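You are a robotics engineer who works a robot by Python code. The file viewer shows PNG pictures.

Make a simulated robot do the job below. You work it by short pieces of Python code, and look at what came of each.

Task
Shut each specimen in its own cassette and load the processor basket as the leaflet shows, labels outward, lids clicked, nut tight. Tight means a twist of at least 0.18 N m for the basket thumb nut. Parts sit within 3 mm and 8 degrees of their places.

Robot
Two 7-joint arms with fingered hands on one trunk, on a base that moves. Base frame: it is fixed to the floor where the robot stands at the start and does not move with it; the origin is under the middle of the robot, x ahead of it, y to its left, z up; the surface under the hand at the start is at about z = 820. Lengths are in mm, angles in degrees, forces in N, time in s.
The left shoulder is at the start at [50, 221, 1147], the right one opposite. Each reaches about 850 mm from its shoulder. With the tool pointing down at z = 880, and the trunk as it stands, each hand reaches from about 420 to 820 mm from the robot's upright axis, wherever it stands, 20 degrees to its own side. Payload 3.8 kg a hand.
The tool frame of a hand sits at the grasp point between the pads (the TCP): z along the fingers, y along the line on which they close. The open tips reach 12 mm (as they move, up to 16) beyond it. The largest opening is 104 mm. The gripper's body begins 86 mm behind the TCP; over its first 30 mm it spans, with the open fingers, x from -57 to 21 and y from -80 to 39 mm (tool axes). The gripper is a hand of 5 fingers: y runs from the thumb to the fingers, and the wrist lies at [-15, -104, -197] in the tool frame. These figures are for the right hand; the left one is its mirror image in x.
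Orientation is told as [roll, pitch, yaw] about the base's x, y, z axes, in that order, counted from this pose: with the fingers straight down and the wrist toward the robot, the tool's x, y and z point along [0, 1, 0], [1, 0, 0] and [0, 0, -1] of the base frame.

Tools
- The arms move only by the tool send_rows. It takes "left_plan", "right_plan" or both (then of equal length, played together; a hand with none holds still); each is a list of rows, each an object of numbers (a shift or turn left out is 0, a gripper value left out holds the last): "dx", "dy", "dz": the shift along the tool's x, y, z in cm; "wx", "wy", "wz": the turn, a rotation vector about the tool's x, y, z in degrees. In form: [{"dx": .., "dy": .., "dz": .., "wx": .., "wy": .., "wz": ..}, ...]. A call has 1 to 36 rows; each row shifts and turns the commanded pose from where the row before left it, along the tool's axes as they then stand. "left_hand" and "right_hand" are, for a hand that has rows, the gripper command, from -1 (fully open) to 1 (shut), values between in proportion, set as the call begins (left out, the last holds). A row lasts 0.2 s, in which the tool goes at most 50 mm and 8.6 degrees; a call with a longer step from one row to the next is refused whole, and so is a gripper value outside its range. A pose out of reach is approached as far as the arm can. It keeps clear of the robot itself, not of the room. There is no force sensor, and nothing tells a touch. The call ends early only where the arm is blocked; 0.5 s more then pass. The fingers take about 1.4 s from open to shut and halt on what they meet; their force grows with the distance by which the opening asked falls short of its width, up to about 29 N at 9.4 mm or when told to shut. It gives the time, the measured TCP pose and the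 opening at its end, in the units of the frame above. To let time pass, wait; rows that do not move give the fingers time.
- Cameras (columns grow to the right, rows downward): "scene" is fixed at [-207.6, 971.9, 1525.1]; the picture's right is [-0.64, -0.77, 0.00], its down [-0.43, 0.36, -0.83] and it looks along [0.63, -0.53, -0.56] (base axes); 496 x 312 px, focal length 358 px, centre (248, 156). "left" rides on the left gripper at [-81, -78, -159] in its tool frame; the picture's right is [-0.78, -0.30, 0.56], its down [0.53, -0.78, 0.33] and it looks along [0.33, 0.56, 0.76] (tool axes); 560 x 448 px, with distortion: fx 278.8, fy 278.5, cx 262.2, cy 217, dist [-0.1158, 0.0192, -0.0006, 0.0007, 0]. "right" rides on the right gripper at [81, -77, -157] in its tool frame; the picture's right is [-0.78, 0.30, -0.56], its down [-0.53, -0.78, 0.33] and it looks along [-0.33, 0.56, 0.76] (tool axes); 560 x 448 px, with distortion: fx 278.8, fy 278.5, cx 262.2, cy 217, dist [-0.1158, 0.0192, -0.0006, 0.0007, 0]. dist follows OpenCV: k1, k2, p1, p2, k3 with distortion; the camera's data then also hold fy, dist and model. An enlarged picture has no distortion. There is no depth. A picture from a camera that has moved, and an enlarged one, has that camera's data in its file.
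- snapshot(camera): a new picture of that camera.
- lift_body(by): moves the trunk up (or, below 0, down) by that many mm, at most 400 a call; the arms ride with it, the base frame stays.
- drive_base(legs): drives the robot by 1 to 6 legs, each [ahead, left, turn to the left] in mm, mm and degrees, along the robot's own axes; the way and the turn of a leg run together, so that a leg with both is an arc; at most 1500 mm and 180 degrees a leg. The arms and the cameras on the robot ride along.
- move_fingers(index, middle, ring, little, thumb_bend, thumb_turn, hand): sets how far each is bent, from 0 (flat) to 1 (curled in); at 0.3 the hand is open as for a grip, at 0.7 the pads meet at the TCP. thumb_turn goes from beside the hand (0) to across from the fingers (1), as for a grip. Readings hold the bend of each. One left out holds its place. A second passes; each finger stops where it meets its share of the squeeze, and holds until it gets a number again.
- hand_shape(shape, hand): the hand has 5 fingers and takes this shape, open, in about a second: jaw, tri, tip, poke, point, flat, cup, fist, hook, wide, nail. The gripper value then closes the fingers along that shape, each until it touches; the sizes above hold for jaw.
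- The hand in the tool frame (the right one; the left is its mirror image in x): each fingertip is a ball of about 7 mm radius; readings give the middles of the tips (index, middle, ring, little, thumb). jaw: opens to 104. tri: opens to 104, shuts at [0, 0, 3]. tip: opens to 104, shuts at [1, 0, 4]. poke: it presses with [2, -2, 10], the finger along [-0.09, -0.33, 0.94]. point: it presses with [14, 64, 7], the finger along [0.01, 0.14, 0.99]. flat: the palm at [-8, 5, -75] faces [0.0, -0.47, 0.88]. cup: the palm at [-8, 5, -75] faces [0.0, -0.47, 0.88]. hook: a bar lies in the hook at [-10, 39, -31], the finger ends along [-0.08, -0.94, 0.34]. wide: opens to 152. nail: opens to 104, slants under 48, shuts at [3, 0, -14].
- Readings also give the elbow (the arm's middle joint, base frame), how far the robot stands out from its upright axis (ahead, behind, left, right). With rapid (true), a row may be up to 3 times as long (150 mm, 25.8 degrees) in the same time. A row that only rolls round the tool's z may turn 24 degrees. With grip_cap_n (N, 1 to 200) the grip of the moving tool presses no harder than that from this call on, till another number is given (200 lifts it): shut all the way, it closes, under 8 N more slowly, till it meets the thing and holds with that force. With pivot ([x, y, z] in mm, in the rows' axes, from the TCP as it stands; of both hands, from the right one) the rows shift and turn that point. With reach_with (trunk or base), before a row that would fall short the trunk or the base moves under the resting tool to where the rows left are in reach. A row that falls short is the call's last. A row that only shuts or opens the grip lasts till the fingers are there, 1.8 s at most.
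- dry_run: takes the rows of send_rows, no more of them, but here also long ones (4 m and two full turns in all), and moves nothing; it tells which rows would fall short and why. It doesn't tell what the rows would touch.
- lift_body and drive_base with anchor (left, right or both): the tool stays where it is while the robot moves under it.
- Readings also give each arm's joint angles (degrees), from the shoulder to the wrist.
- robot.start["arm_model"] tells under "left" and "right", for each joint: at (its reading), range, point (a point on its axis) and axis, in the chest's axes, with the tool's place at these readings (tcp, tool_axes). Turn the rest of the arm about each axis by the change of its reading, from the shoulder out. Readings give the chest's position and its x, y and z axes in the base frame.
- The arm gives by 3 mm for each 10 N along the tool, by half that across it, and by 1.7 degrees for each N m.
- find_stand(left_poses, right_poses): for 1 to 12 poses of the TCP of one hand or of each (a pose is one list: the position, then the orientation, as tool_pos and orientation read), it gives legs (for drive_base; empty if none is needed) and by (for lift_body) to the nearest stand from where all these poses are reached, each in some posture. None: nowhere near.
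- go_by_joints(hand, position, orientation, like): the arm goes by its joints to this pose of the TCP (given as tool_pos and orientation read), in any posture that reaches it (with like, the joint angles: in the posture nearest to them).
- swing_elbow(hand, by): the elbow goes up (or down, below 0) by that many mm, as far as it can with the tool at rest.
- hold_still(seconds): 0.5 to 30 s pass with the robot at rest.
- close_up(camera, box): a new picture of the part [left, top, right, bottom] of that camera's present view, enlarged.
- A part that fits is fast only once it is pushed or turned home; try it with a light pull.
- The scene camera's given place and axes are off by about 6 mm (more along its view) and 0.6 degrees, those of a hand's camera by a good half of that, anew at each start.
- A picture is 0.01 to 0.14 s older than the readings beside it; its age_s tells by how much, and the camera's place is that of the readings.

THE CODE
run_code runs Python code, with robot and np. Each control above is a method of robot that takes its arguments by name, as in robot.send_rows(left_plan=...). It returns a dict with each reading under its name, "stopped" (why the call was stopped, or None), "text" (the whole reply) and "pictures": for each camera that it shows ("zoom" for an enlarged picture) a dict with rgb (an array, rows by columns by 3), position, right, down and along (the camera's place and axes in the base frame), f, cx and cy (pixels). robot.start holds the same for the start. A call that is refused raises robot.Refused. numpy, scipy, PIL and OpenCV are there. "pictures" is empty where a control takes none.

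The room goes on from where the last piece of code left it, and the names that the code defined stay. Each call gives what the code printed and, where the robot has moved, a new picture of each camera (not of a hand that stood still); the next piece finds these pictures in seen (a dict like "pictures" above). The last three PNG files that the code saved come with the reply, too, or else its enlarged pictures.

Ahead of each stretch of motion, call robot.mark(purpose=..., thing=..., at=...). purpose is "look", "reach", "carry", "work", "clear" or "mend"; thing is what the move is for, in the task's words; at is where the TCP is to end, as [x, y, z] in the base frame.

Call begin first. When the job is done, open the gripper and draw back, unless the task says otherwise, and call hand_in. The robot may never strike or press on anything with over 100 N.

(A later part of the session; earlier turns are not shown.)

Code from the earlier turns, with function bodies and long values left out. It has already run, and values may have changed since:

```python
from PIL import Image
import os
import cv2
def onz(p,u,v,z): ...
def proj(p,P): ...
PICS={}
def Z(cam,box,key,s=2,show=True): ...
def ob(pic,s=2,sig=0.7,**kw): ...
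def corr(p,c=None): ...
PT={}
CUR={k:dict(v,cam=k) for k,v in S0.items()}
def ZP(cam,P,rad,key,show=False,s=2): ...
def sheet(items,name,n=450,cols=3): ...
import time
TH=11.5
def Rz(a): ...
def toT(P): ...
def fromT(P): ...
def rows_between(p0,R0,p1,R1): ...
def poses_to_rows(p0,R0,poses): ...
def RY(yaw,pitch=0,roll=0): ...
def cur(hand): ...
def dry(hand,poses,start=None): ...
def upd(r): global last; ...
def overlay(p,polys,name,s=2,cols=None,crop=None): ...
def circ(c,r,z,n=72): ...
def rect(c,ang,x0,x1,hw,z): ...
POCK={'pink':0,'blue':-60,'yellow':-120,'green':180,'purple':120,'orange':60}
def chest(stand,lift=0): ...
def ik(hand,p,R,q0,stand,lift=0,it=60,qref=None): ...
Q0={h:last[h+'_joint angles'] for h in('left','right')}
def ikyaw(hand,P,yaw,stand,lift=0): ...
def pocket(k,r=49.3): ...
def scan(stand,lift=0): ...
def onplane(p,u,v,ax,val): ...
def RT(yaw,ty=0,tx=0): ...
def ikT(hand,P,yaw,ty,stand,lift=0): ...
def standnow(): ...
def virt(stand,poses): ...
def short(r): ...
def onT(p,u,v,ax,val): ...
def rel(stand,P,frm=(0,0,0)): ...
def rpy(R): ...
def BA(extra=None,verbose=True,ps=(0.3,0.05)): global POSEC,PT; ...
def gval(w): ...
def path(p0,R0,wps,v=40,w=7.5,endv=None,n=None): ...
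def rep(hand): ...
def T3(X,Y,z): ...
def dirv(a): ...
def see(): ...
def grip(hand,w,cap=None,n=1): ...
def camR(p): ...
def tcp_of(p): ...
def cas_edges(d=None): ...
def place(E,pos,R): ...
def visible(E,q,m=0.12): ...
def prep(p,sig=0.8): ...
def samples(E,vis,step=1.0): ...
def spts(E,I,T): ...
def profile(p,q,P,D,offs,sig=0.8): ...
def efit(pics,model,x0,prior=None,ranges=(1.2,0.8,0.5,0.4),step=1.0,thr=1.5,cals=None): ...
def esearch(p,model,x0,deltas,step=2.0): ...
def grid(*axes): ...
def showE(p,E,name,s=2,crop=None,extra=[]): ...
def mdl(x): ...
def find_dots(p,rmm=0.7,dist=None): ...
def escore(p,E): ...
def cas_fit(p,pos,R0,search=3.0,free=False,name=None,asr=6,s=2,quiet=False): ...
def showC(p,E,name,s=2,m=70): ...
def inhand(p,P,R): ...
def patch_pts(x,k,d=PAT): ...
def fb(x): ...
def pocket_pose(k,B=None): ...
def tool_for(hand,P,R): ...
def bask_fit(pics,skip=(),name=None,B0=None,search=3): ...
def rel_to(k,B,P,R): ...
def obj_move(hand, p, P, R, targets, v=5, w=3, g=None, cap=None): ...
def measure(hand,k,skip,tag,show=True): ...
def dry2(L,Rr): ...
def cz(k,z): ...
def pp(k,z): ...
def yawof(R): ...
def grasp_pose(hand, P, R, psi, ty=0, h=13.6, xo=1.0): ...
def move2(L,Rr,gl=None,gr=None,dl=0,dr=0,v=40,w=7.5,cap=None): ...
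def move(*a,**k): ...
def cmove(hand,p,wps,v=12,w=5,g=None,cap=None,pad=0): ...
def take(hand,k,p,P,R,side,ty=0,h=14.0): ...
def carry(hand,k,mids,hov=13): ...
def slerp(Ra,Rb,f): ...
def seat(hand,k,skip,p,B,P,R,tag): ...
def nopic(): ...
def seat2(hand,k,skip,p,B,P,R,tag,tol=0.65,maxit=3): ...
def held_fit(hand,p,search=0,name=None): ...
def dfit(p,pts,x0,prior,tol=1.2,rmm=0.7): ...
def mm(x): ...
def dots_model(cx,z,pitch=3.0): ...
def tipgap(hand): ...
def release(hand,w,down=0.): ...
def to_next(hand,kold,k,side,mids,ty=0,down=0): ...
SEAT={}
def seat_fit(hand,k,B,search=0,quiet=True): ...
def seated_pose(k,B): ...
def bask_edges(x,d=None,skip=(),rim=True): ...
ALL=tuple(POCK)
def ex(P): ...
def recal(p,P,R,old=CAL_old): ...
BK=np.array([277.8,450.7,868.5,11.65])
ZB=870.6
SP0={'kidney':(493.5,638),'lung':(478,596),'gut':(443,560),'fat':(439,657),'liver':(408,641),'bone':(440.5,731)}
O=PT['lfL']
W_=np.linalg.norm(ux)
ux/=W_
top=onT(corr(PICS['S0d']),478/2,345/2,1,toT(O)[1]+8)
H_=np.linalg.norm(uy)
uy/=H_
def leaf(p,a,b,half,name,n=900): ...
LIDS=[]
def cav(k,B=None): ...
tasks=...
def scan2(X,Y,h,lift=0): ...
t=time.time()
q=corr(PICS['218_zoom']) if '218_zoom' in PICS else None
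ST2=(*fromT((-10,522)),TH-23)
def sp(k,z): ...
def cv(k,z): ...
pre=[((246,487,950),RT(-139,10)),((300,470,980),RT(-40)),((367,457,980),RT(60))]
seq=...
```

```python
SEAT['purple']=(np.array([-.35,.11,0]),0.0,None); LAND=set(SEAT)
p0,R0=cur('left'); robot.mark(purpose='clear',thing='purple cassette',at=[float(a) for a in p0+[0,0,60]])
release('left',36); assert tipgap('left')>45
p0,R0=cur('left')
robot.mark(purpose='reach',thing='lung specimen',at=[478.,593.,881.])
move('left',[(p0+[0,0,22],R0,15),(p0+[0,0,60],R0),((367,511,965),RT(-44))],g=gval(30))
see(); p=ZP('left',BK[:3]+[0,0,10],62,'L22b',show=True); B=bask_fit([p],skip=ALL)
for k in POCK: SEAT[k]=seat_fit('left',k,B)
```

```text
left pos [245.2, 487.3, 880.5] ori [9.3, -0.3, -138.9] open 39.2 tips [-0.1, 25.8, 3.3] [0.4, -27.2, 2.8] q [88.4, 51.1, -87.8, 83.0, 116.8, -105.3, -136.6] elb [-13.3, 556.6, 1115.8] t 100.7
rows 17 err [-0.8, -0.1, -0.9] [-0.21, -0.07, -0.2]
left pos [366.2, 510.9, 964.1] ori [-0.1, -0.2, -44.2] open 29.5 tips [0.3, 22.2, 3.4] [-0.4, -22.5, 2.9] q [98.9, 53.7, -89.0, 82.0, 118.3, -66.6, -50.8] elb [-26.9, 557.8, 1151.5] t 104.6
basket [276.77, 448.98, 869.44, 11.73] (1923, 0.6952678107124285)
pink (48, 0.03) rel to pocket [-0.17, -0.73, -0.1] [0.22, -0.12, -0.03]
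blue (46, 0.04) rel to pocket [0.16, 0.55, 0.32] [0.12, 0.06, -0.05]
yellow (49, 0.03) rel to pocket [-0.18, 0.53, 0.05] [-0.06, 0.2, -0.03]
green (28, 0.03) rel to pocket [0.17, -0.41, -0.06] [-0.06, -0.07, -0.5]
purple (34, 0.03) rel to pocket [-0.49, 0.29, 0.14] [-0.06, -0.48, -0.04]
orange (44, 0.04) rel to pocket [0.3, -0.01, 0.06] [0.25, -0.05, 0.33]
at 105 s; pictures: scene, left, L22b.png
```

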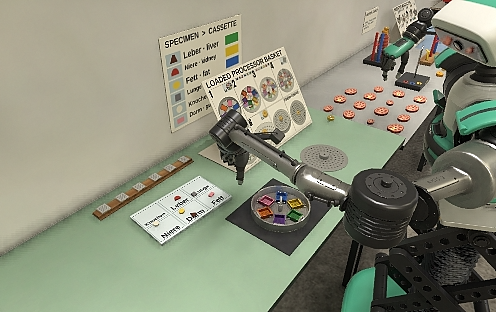

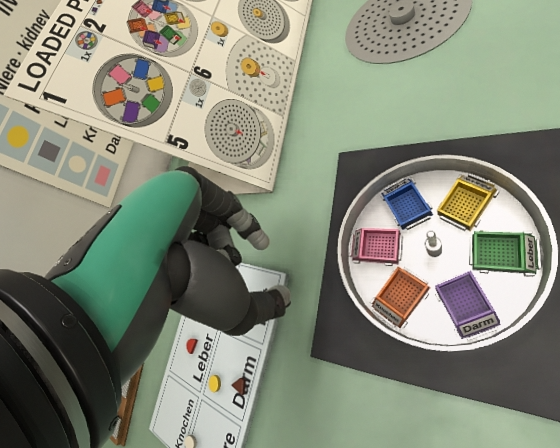

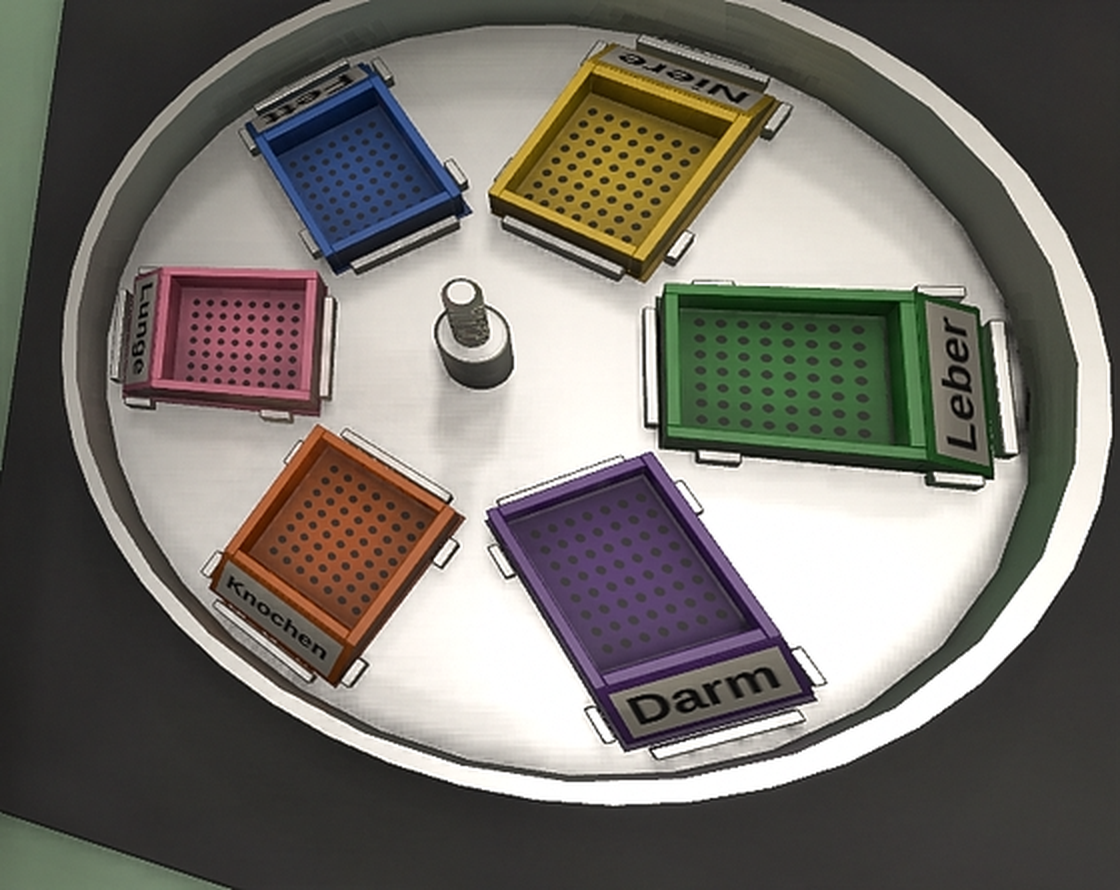

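```python
s0=standnow(); dth=ST2[2]-s0[2]; d=np.array(ST2[:2])-s0[:2]; al=Rz(-(s0[2]+dth/2))[:2,:2]@d/np.sinc(np.radians(dth/2)/np.pi); print(al,dth)
robot.mark(purpose='reach',thing='lung specimen',at=[478.,593.,965.])
r=upd(robot.drive_base(legs=[[float(al[0]),float(al[1]),float(dth)]])); print(r['robot x, y, heading'],toT(r['robot x, y, heading'])); rep('left'); rep('right')
see()
```

```text
[-17.6 468.4] -41.0
[-111.5, 499.1, -12.2] [ -9.8 511.3]
left pos [484.2, 583.6, 964.8] ori [-0.1, 0.0, -85.5] open 29.5 tips [0.3, 22.2, 3.4] [-0.4, -22.5, 2.9] q [98.8, 53.6, -89.0, 81.9, 118.3, -66.5, -51.0] elb [220.8, 877.0, 1152.6] t 107.8
right pos [13.7, -16.7, 1019.6] ori [0.0, -0.2, 28.8] open 42.0 tips [0.3, 26.5, 3.8] [0.7, -27.7, 1.7] q [84.6, 139.5, -73.7, 120.3, 135.0, -72.5, -62.9] elb [-342.3, 107.8, 1205.2] t 107.8
at 108 s; pictures: scene, right, left
```

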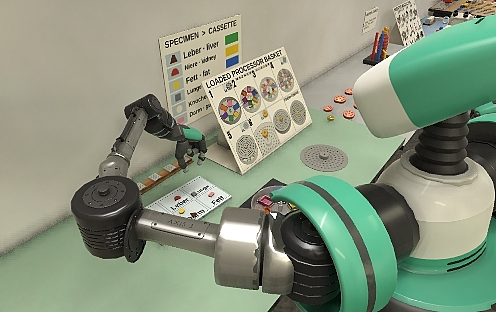

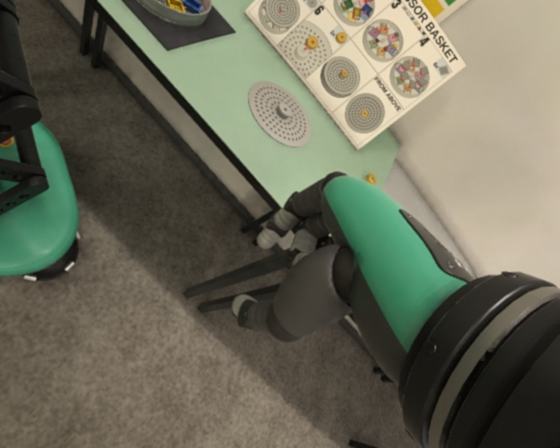

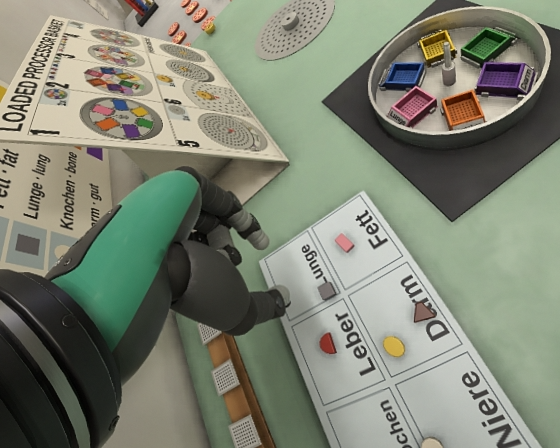

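```python
Z('left',[295,220,445,365],'L23s'); Z('left',[180,335,290,448],'L23l')
SPP={k:ZP('left',[*c,874],12,'L23'+k) for k,c in SP0.items()}
B=bask_fit([ZP('left',BK[:3]+[0,0,10],62,'L23b')],skip=ALL)
sheet([(SPP[k],c,ZB+5.5,15) for k,c in SP0.items()],'o1.png',n=400)
```

```text
basket [276.96, 450.97, 868.6, 11.68] (2058, 0.9207968901846453)
at 108 s; pictures: L23s.png, L23l.png, o1.png
```

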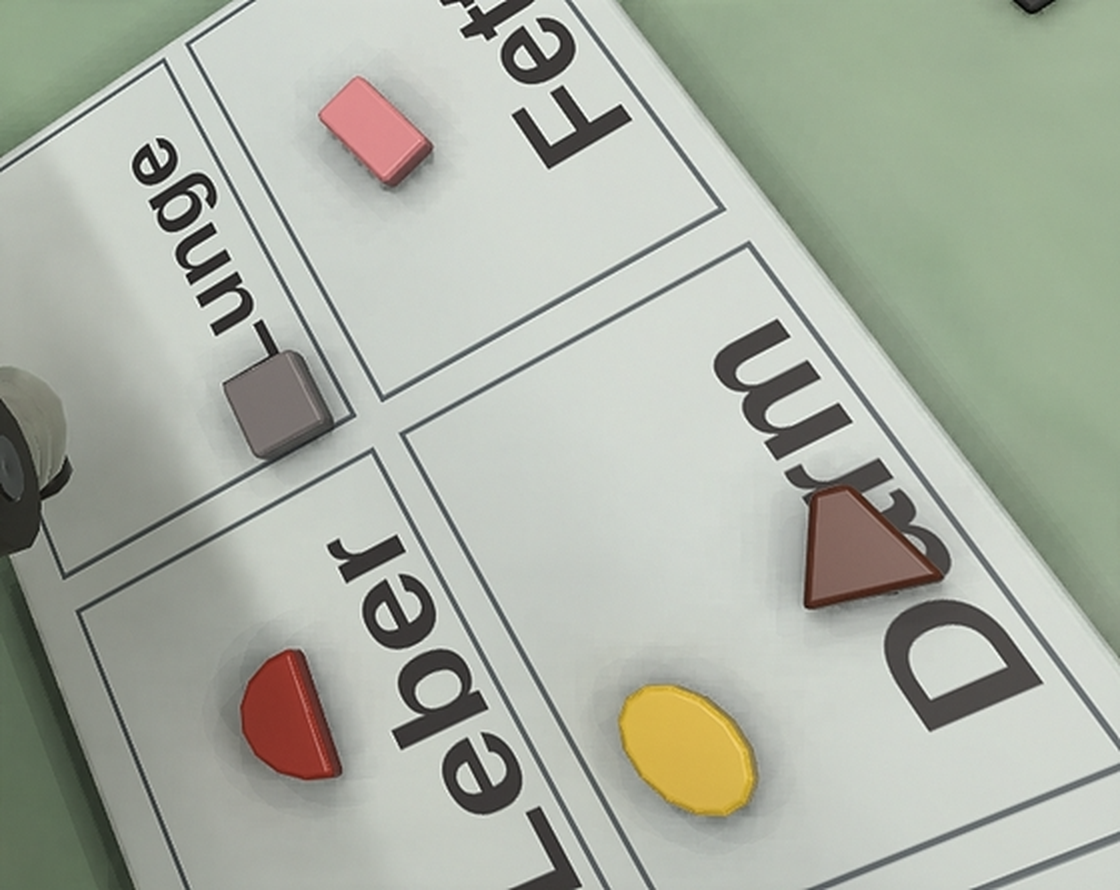

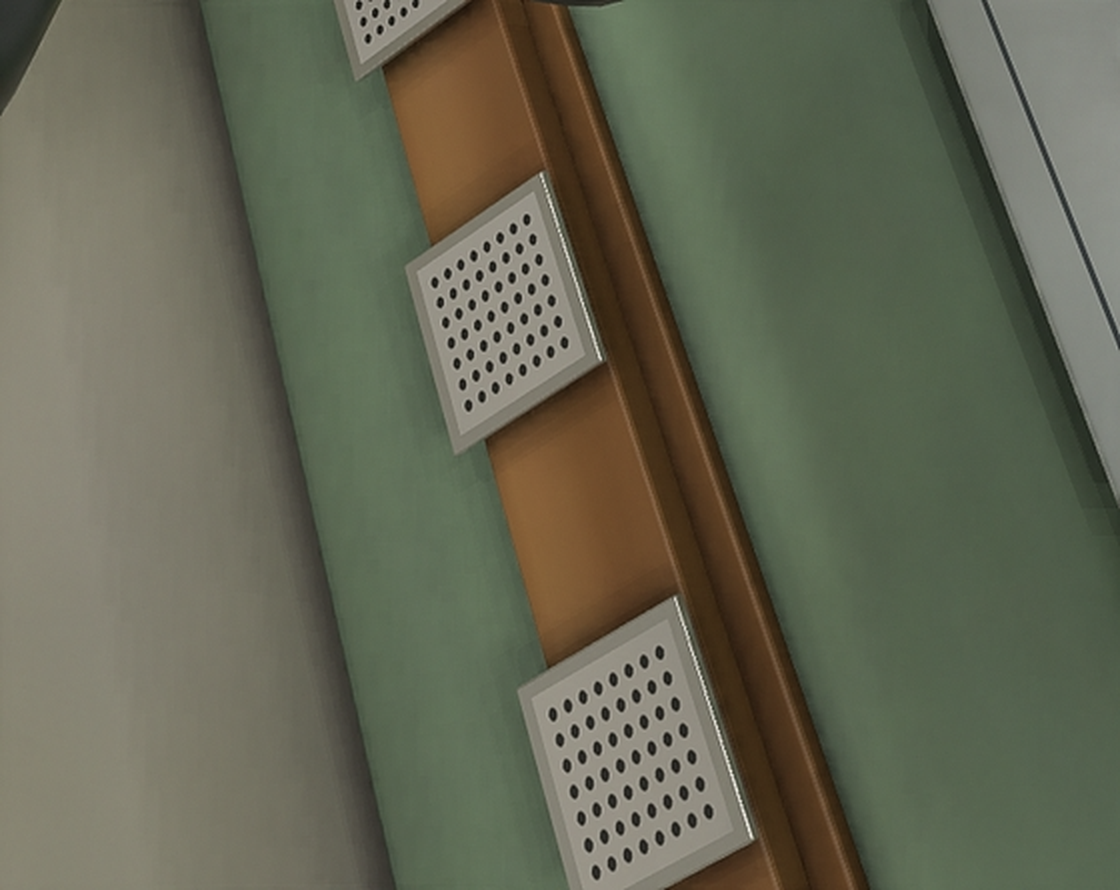

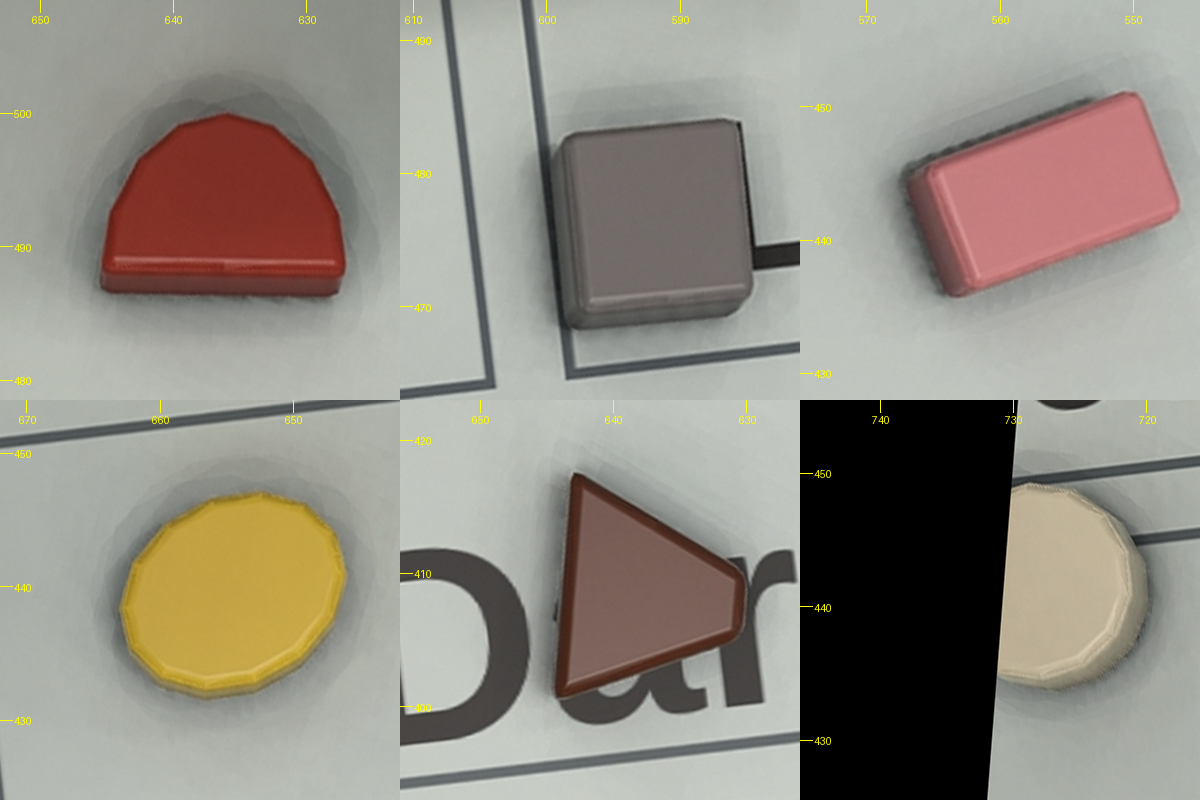

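```python
def poly(k):
    t=np.linspace(0,np.pi,9); a=np.linspace(0,2*np.pi,17)[:-1]
    P={'kidney':np.stack([-9*np.cos(t),6-12*np.sin(t)],1),'liver':np.array([(-8.8,6.7),(-2.8,-6.7),(2.8,-6.7),(8.8,6.7)]),'lung':np.array([(-6.5,-6.5),(6.5,-6.5),(6.5,6.5),(-6.5,6.5)]),
       'gut':np.array([(-8.7,-5),(8.7,-5),(8.7,5),(-8.7,5)]),'fat':np.stack([8.8*np.cos(a),6.9*np.sin(a)],1),'bone':np.stack([7.3*np.cos(a),7.3*np.sin(a)],1)}[k]
    return P*SS.get(k,np.ones(2))
SS={}; TH_S=5.0
def sp_edges(k,sc=(1,1),h=None):
    P=poly(k)*np.array(sc); h=h or TH_S; E=[]
    for i in range(len(P)):
        a,b=P[i],P[(i+1)%len(P)]; d=(b-a)/np.linalg.norm(b-a); n=np.array([[d[1],-d[0],0]])
        E.append((np.array([*a,h-.25]),np.array([*b,h-.25]),-n+np.array([[0,0,.1]])))
        E.append((np.array([*a,.25]),np.array([*b,.25]),n+np.array([[0,0,.13]])))
    return E
def sp_fit(p,k,P0,th,search=2,name=None,dims=False,R0=None):
    P0=np.array(P0,float); R0=np.eye(3) if R0 is None else R0
    m=lambda x:place(sp_edges(k,x[3:5]),P0+[x[0],x[1],0],Rz(x[2])@R0); x=np.array([0,0,th,1,1.])
    if search: x=esearch(p,m,x,grid(np.arange(-search,search+.01,.4),np.arange(-search,search+.01,.4),[-6,-3,0,3,6],[0],[0]),step=1.)
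    x,i=efit([p],m,x,prior=[3,3,10]+[.05 if dims else .0005]*2,ranges=(.8,.5,.4),step=.5,thr=2.)
    if name: showC(p,m(x),name,m=50)
    P=P0+[x[0],x[1],0]; print(k,np.round(P,2).tolist(),np.round(x[2:],3).tolist(),i); return P,x[2],x[3:]
SP={}
for k,c,th in [('kidney',(494,636.2),89.5),('lung',(477,591.6),5),('gut',(443.6,556),-70.5),('fat',(439.6,654.5),-63),('liver',(408.5,637),-4.6)]:
    P,a,sc=sp_fit(SPP[k],k,[*c,ZB],th,dims=True,name='s_%s.png'%k); SS[k]=sc; SP[k]=(P,a)
P,a,sc=sp_fit(PICS['Sspec'],'bone',[442.5,728,ZB],0,dims=True,name='s_bone.png'); SS['bone']=np.ones(2)*sc.mean(); SP['bone']=(P,a)
def cat(names,out,h=330):
    ims=[Image.open(n) for n in names]; ims=[i.resize((int(i.width*h/i.height),h),Image.LANCZOS) for i in ims]
    Image.fromarray(np.hstack([np.array(i.convert('RGB')) for i in ims])).save(out)
    for n in names: os.remove(n)
cat(['s_%s.png'%k for k in('kidney','lung','gut')],'o1.png'); cat(['s_%s.png'%k for k in('fat','liver','bone')],'o2.png')
```

```text
kidney [494.27, 636.02, 870.6] [88.903, 1.03, 1.011] (95, 1.0)
lung [476.78, 591.69, 870.6] [5.944, 1.021, 1.067] (111, 0.8918918918918919)
gut [443.83, 555.92, 870.6] [-69.933, 1.023, 1.032] (115, 0.9739130434782609)
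fat [440.05, 654.5, 870.6] [-64.939, 0.996, 0.977] (93, 0.6129032258064516)
liver [408.41, 636.86, 870.6] [-4.818, 0.967, 1.006] (107, 0.7476635514018691)
bone [442.44, 727.99, 870.6] [-0.298, 1.022, 1.003] (85, 0.8235294117647058)
at 108 s; pictures: o1.png, o2.png
```

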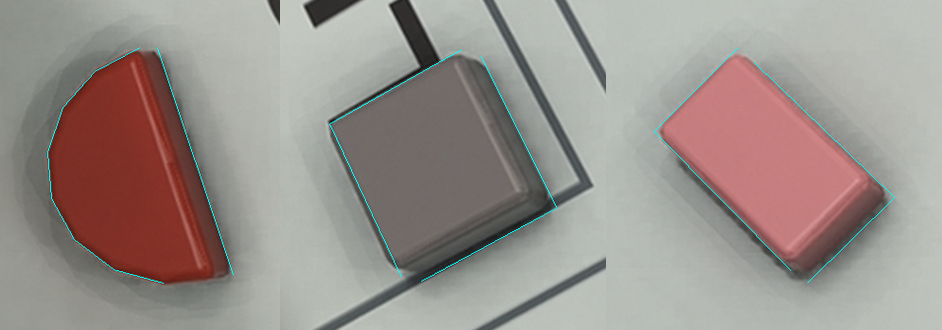

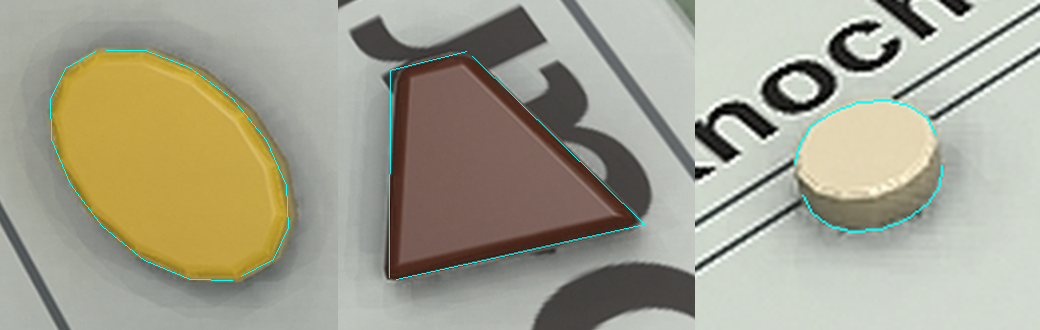

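```python
SS['lung']=np.array([1.02,1.02])
bo=PT['b1']; bu=(PT['b12']-bo); bu[2]=0; BL=np.linalg.norm(bu); bu/=BL; bv=np.array([-bu[1],bu[0],0])
co={k:np.array([(PT[k]-bo)@bu,(PT[k]-bo)@bv]) for k in PT if k[0]=='b' and k[1:].isdigit()}; print({k:np.round(v,1).tolist() for k,v in co.items()})
def board_edges(x):
    E=[]; up=np.array([[0,0,1.]]); o=np.array([bo[0],bo[1],ZB])+x[:3]; cw=(BL+6.1)/3; rh=(co['b4'][1]+5.5)/2
    f=lambda a,b:o+bu*a+bv*b
    for i in range(3):
        for j in range(2):
            for e in(-.33,.33):
                a0,a1,b0,b1=i*cw-e,(i+1)*cw-6.1+e,j*rh-e,(j+1)*rh-5.5+e
                E+=[(f(a0,b0),f(a1,b0),up),(f(a1,b0),f(a1,b1),up),(f(a1,b1),f(a0,b1),up),(f(a0,b1),f(a0,b0),up)]
    return E
def board_fit(p,name=None):
    x=esearch(p,board_edges,np.zeros(3),grid(np.arange(-2.4,2.5,.4),np.arange(-2.4,2.5,.4),[-1.5,0,1.5]),step=4.)
    x,i=efit([p],board_edges,x,prior=[3,3,3],ranges=(.5,.3,.25),step=2.); print('board',np.round(x,2).tolist(),i)
    if name: showE(p,board_edges(x),name)
    return x
board_fit(PICS['L23s'])
WID={'lung':13.3,'bone':14.7,'gut':10.3,'fat':13.5,'liver':13.5,'kidney':12.1}
def sp_grasp(k,P,psi,dz=10.6): Rt=RT(psi); return np.array(P)+[0,0,dz]-Rt@np.array([-0.3,0.1,0]),Rt
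def sp_look(k):
    upd(robot.snapshot(camera='left')); pw=Z('left',[225,150,450,330],'bw_'+k,show=False); x=board_fit(pw)
    p=Z('left',[235,235,328,310],'pre_'+k,show=False); P,a,_=sp_fit(p,k,[*SP[k][0][:2],ZB+x[2]],SP[k][1],search=3.2,name='o1.png'); print('tcp',tcp_of(p)[0]); return p,P,a
gp,gR=sp_grasp('lung',SP['lung'][0],SP['lung'][1]-90)
robot.mark(purpose='reach',thing='lung specimen',at=[float(a) for a in gp])
move('left',[(gp+[0,0,45],gR),(gp+[0,0,16],gR,20)],g=gval(25))
p,P,a=sp_look('lung')
```

```text
{'b1': [0.0, 0.0], 'b10': [153.5, 0.0], 'b11': [159.5, 0.1], 'b12': [233.5, -0.0], 'b13': [153.5, 64.8], 'b14': [153.7, 59.5], 'b15': [73.4, 65.0], 'b2': [0.2, 59.6], 'b3': [0.1, 64.9], 'b4': [0.2, 124.3], 'b5': [73.8, 124.3], 'b6': [80.0, 124.3], 'b7': [153.7, 124.2], 'b8': [73.7, 0.2], 'b9': [79.7, 0.2]}
board [-0.67, 0.33, -0.36] (809, 0.9406674907292955)
rows 4 err [-1.17, -0.22, 0.3] [0.0, 0.0, -0.24]
left pos [475.9, 591.6, 897.5] ori [0.0, 0.0, -84.3] open 26.1 tips [0.0, 19.0, 4.7] [0.3, -20.4, 2.9] q [91.3, 55.8, -89.5, 84.3, 115.8, -59.5, -53.1] elb [210.3, 887.8, 1125.3] t 108.9
board [-0.71, -0.73, -0.3] (677, 0.6514032496307238)
lung [473.98, 590.55, 870.3] [6.82, 1.0, 1.0] (68, 0.8970588235294118)
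tcp [474.9 591.8 897.9]
at 109 s; pictures: scene, left, o1.png
```

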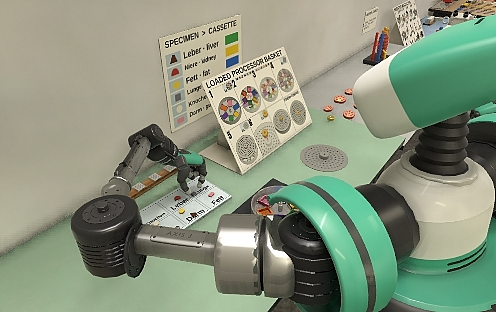

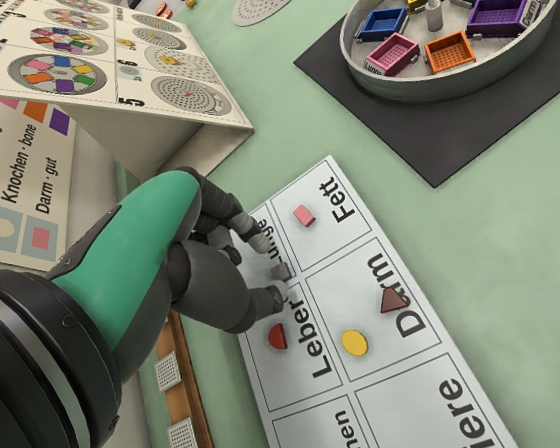

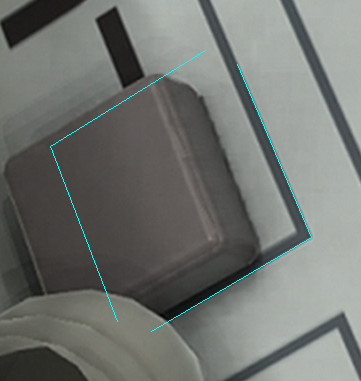

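```python
X23=np.array([-0.67,0.33,-0.36])
for k in SP:
    if k!='bone':
        o=corr(SPP[k])['position']; P_=SP[k][0]; d=P_-o; SP[k]=(P_+d/d[2]*X23[2]-X23,SP[k][1])
def sp_look(k,snap=True):
    if snap: upd(robot.snapshot(camera='left'))
    pw=Z('left',[225,150,450,330],'bw_'+k,show=False); x=board_fit(pw); print('pred',SP[k][0]+x)
    p=Z('left',[235,235,328,310],'pre_'+k,show=False); P,a,_=sp_fit(p,k,SP[k][0]+x,SP[k][1],search=0,name='o1.png'); print('tcp',tcp_of(p)[0]); return p,P,a
p,P,a=sp_look('lung',False)
```

```text
board [-0.71, -0.74, -0.33] (669, 0.6472346786248132)
pred [476.9 590.5 870.3]
lung [477.48, 590.19, 870.27] [5.604, 1.0, 1.0] (98, 0.7346938775510204)
tcp [474.9 591.8 897.9]
at 109 s; pictures: o1.png
```

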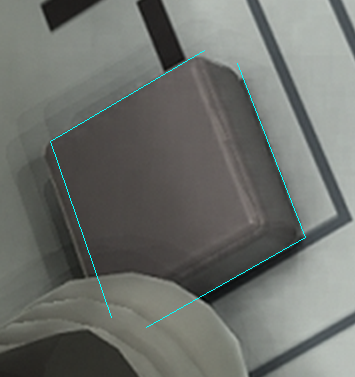

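```python
def sp_down(k,p,P,a,psi):
    gp,gR=sp_grasp(k,P,psi); robot.mark(purpose='reach',thing=k+' specimen',at=[float(v) for v in gp])
    cmove('left',p,[(gp+[0,0,8],gR),(gp,gR,5)],v=8)
    p,P,a=sp_look(k); tp,tR=tcp_of(p); print('specimen in tool',np.round(tR.T@(P-tp),2).tolist()); return p,P,a
p,P,a=sp_down('lung',p,P,a,a-90)
im=Image.fromarray(p['rgb']).resize((1120,890),Image.LANCZOS); im.save('o2.png')
```

```text
rows 4
left pos [478.6, 590.7, 883.3] ori [0.4, 0.1, -84.3] open 26.0 tips [0.2, 17.9, 3.9] [0.3, -20.4, 2.9] q [91.4, 54.7, -92.0, 83.1, 116.6, -57.3, -54.6] elb [219.6, 882.3, 1123.2] t 110.2
board [-0.57, 0.63, -1.26] (643, 0.7527216174183515)
pred [477.  591.9 869.3]
lung [476.99, 590.87, 869.34] [5.969, 1.0, 1.0] (107, 0.7102803738317757)
tcp [478.5 589.5 880. ]
specimen in tool [-1.38, -1.55, 10.62]
at 110 s; pictures: scene, left, o1.png, o2.png
```

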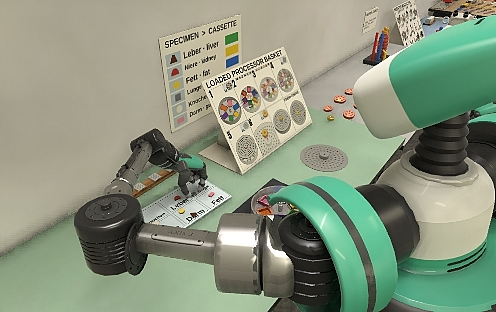

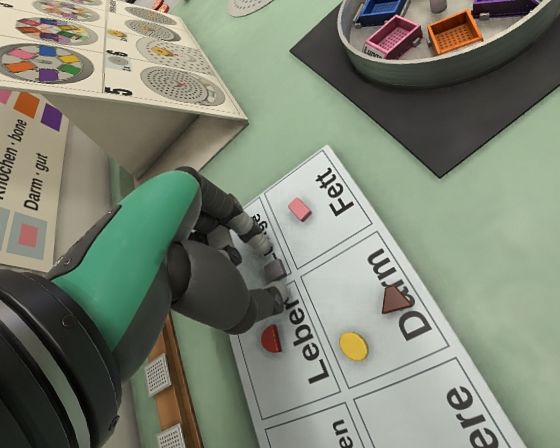

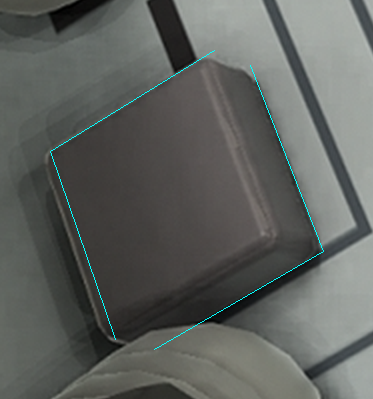

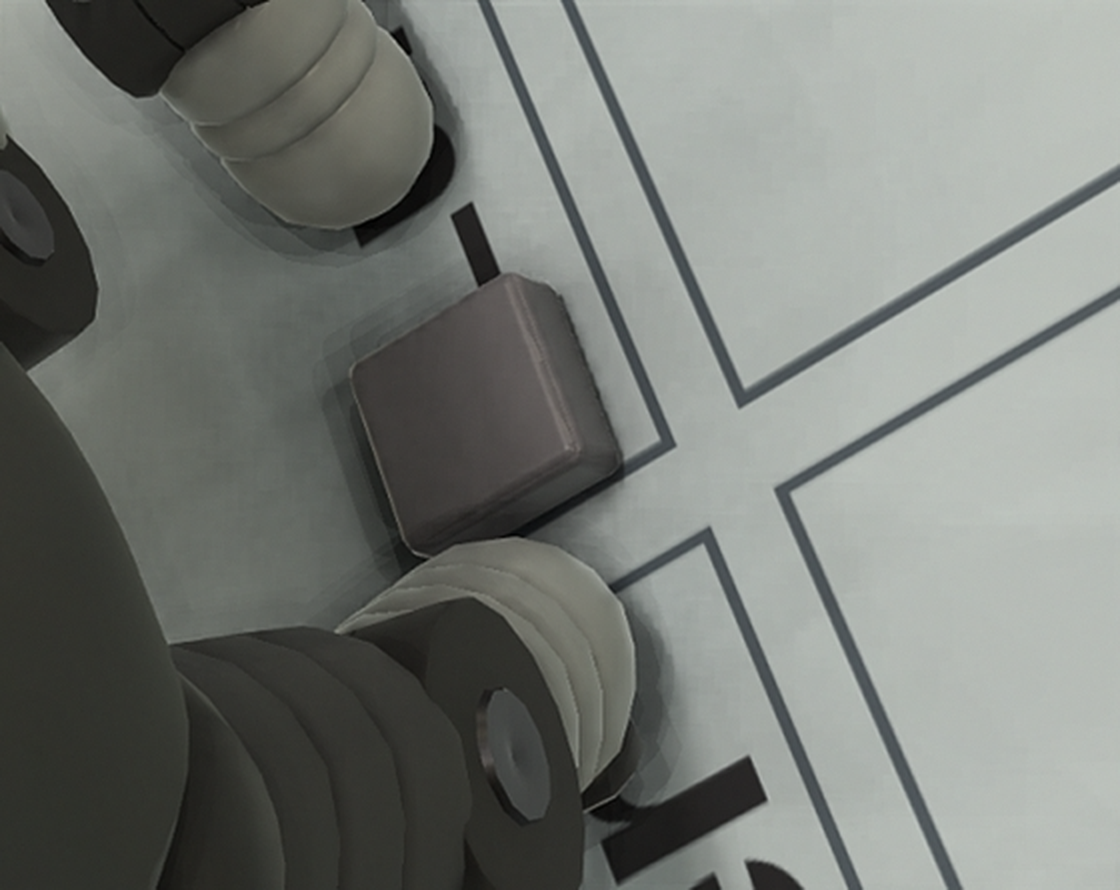

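```python
def sp_grasp(k,P,psi,dz=9.3): Rt=RT(psi); return np.array(P)+[0,0,dz]-Rt@np.array([-0.5,0.1,0]),Rt
gp,gR=sp_grasp('lung',P,a-90)
cmove('left',p,[(gp,gR)],v=3)
grip('left',0,cap=5)
p,P,a=sp_look('lung'); tp,tR=tcp_of(p); print('specimen in tool',np.round(tR.T@(P-tp),2).tolist())
im=Image.fromarray(p['rgb']).resize((1120,890),Image.LANCZOS); im.save('o2.png')
```

```text
rows 1
left pos [479.0, 590.9, 884.5] ori [0.1, 0.1, -84.2] open 23.3 tips [0.2, 19.4, 4.8] [0.3, -20.4, 2.9] q [91.4, 54.8, -91.9, 83.0, 116.6, -57.6, -54.6] elb [215.5, 882.9, 1125.4] t 111.0
left pos [479.9, 589.3, 883.8] ori [0.2, 0.0, -84.1] open 3.5 tips [-1.2, 10.1, 4.1] [-0.2, -10.4, 2.5] q [91.4, 54.8, -91.9, 82.9, 116.6, -57.6, -54.6] elb [215.9, 880.2, 1128.2] t 112.5
board [-0.8, 0.89, 0.16] (666, 0.7222222222222222)
pred [476.8 592.2 870.8]
lung [476.85, 592.1, 870.76] [3.869, 1.0, 1.0] (75, 0.6133333333333333)
tcp [478.2 590.6 882.5]
specimen in tool [-1.25, -1.65, 11.72]
at 112 s; pictures: scene, left, o1.png, o2.png
```

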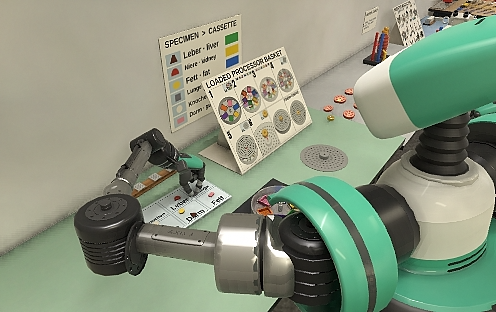

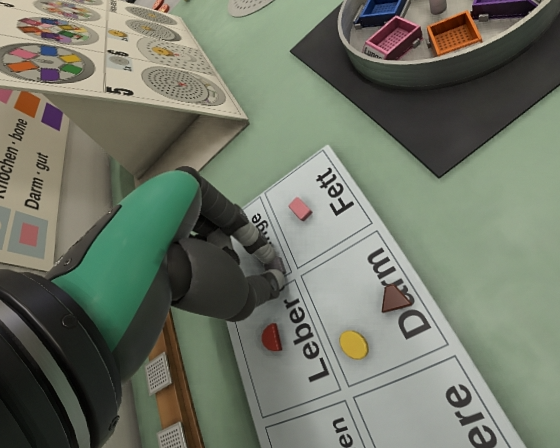

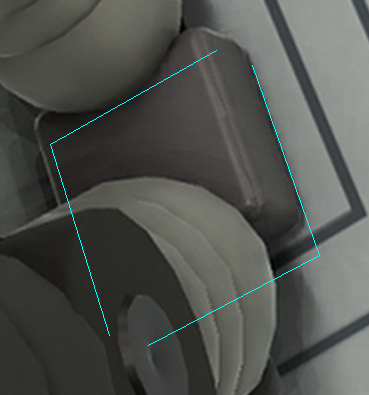

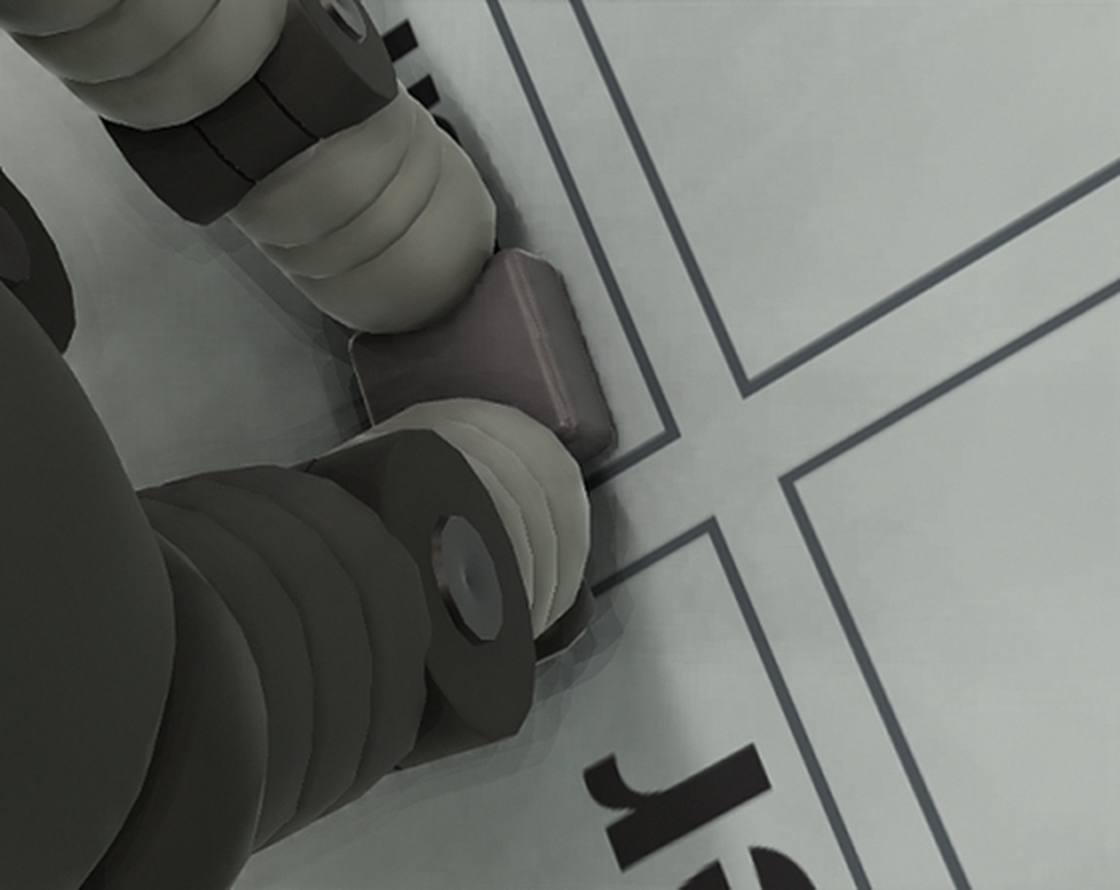

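```python
robot.mark(purpose='mend',thing='lung specimen',at=[478.,591.,880.])
grip('left',20)
upd(robot.snapshot(camera='left')); pw=Z('left',[225,150,450,330],'tmp',show=False); x=board_fit(pw); tp,tR=tcp_of(pw); print('height',tp[2]-ZB-x[2])
cmove('left',pw,[(np.array([tp[0]-0.7,tp[1],ZB+x[2]+8.6]),tR)],v=1.6)
upd(robot.snapshot(camera='left')); pw=Z('left',[225,150,450,330],'tmp',show=False); x=board_fit(pw); tp,tR=tcp_of(pw); print('height',tp[2]-ZB-x[2])
p=Z('left',[235,235,328,310],'z1')
```

```text
left pos [477.8, 593.4, 881.6] ori [0.1, 0.4, -84.3] open 27.4 tips [-0.5, 20.3, 3.6] [-0.1, -18.8, 2.5] q [91.4, 54.8, -92.0, 82.9, 116.5, -57.7, -54.5] elb [217.3, 886.3, 1126.6] t 114.0
board [0.14, -0.14, -2.03] (667, 0.6206896551724138)
height 12.260148055518513
rows 4
left pos [479.1, 590.2, 881.0] ori [0.3, 0.0, -84.4] open 19.1 tips [-1.0, 13.9, 3.2] [-0.5, -10.7, 2.8] q [91.1, 54.7, -91.8, 82.8, 116.7, -57.4, -54.9] elb [218.7, 885.0, 1125.6] t 115.3
board [-0.66, -0.04, -1.55] (650, 0.6553846153846153)
height 11.398854749268406
at 115 s; pictures: scene, left, z1.png
```

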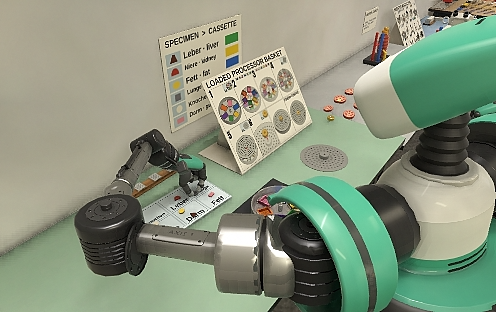

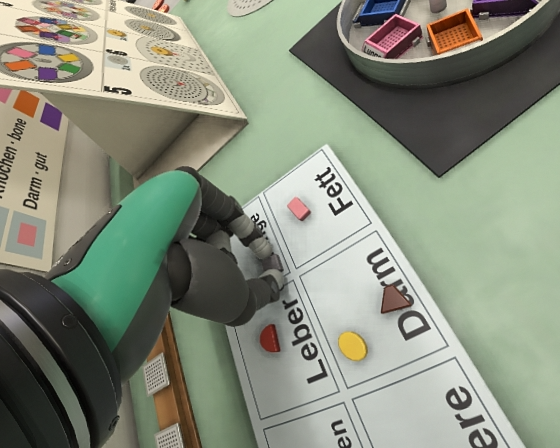

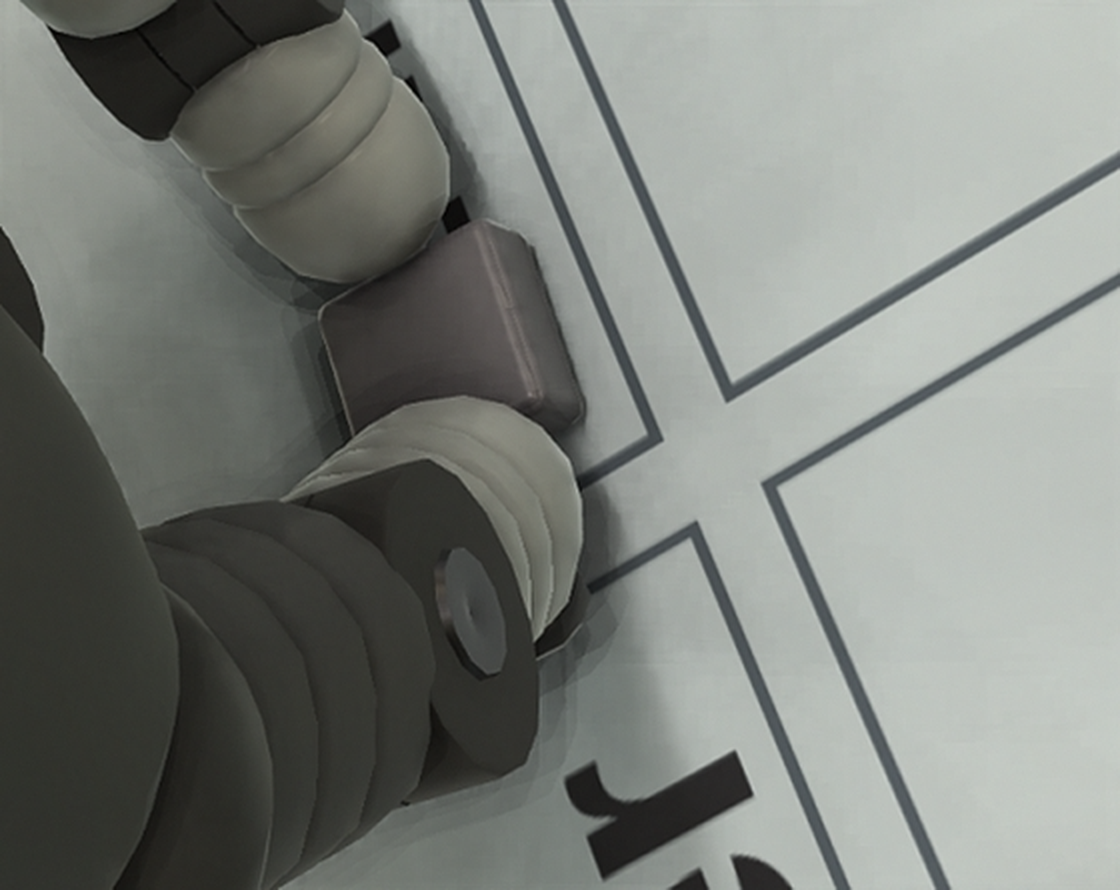

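```python
robot.mark(purpose='reach',thing='lung specimen',at=[478.,591.,881.])
grip('left',0,cap=5)
upd(robot.snapshot(camera='left')); Z('left',[235,235,328,310],'z1')
p0,R0=cur('left'); robot.mark(purpose='carry',thing='lung specimen',at=[float(v) for v in cav('pink')+[0,0,24]])
move('left',[(p0+[0,0,20],R0)],v=8)
upd(robot.snapshot(camera='left')); p=Z('left',[235,235,328,310],'z2')
```

```text
left pos [479.2, 590.2, 880.9] ori [0.3, 0.0, -84.4] open 19.6 tips [-1.0, 13.9, 3.2] [-1.1, -10.6, 0.5] q [91.1, 54.7, -91.8, 82.8, 116.6, -57.4, -54.8] elb [218.7, 885.0, 1125.6] t 116.0
rows 4 err [-1.1, 3.5, -5.3] [0.47, 0.35, 0.0]
left pos [478.1, 593.7, 895.6] ori [0.0, 0.5, -84.4] open 7.5 tips [-0.9, 11.3, 3.6] [-0.6, -10.3, 2.6] q [92.4, 55.2, -91.0, 83.8, 116.1, -59.2, -53.1] elb [214.2, 885.4, 1128.0] t 117.3
at 117 s; pictures: scene, left, z1.png, z2.png
```

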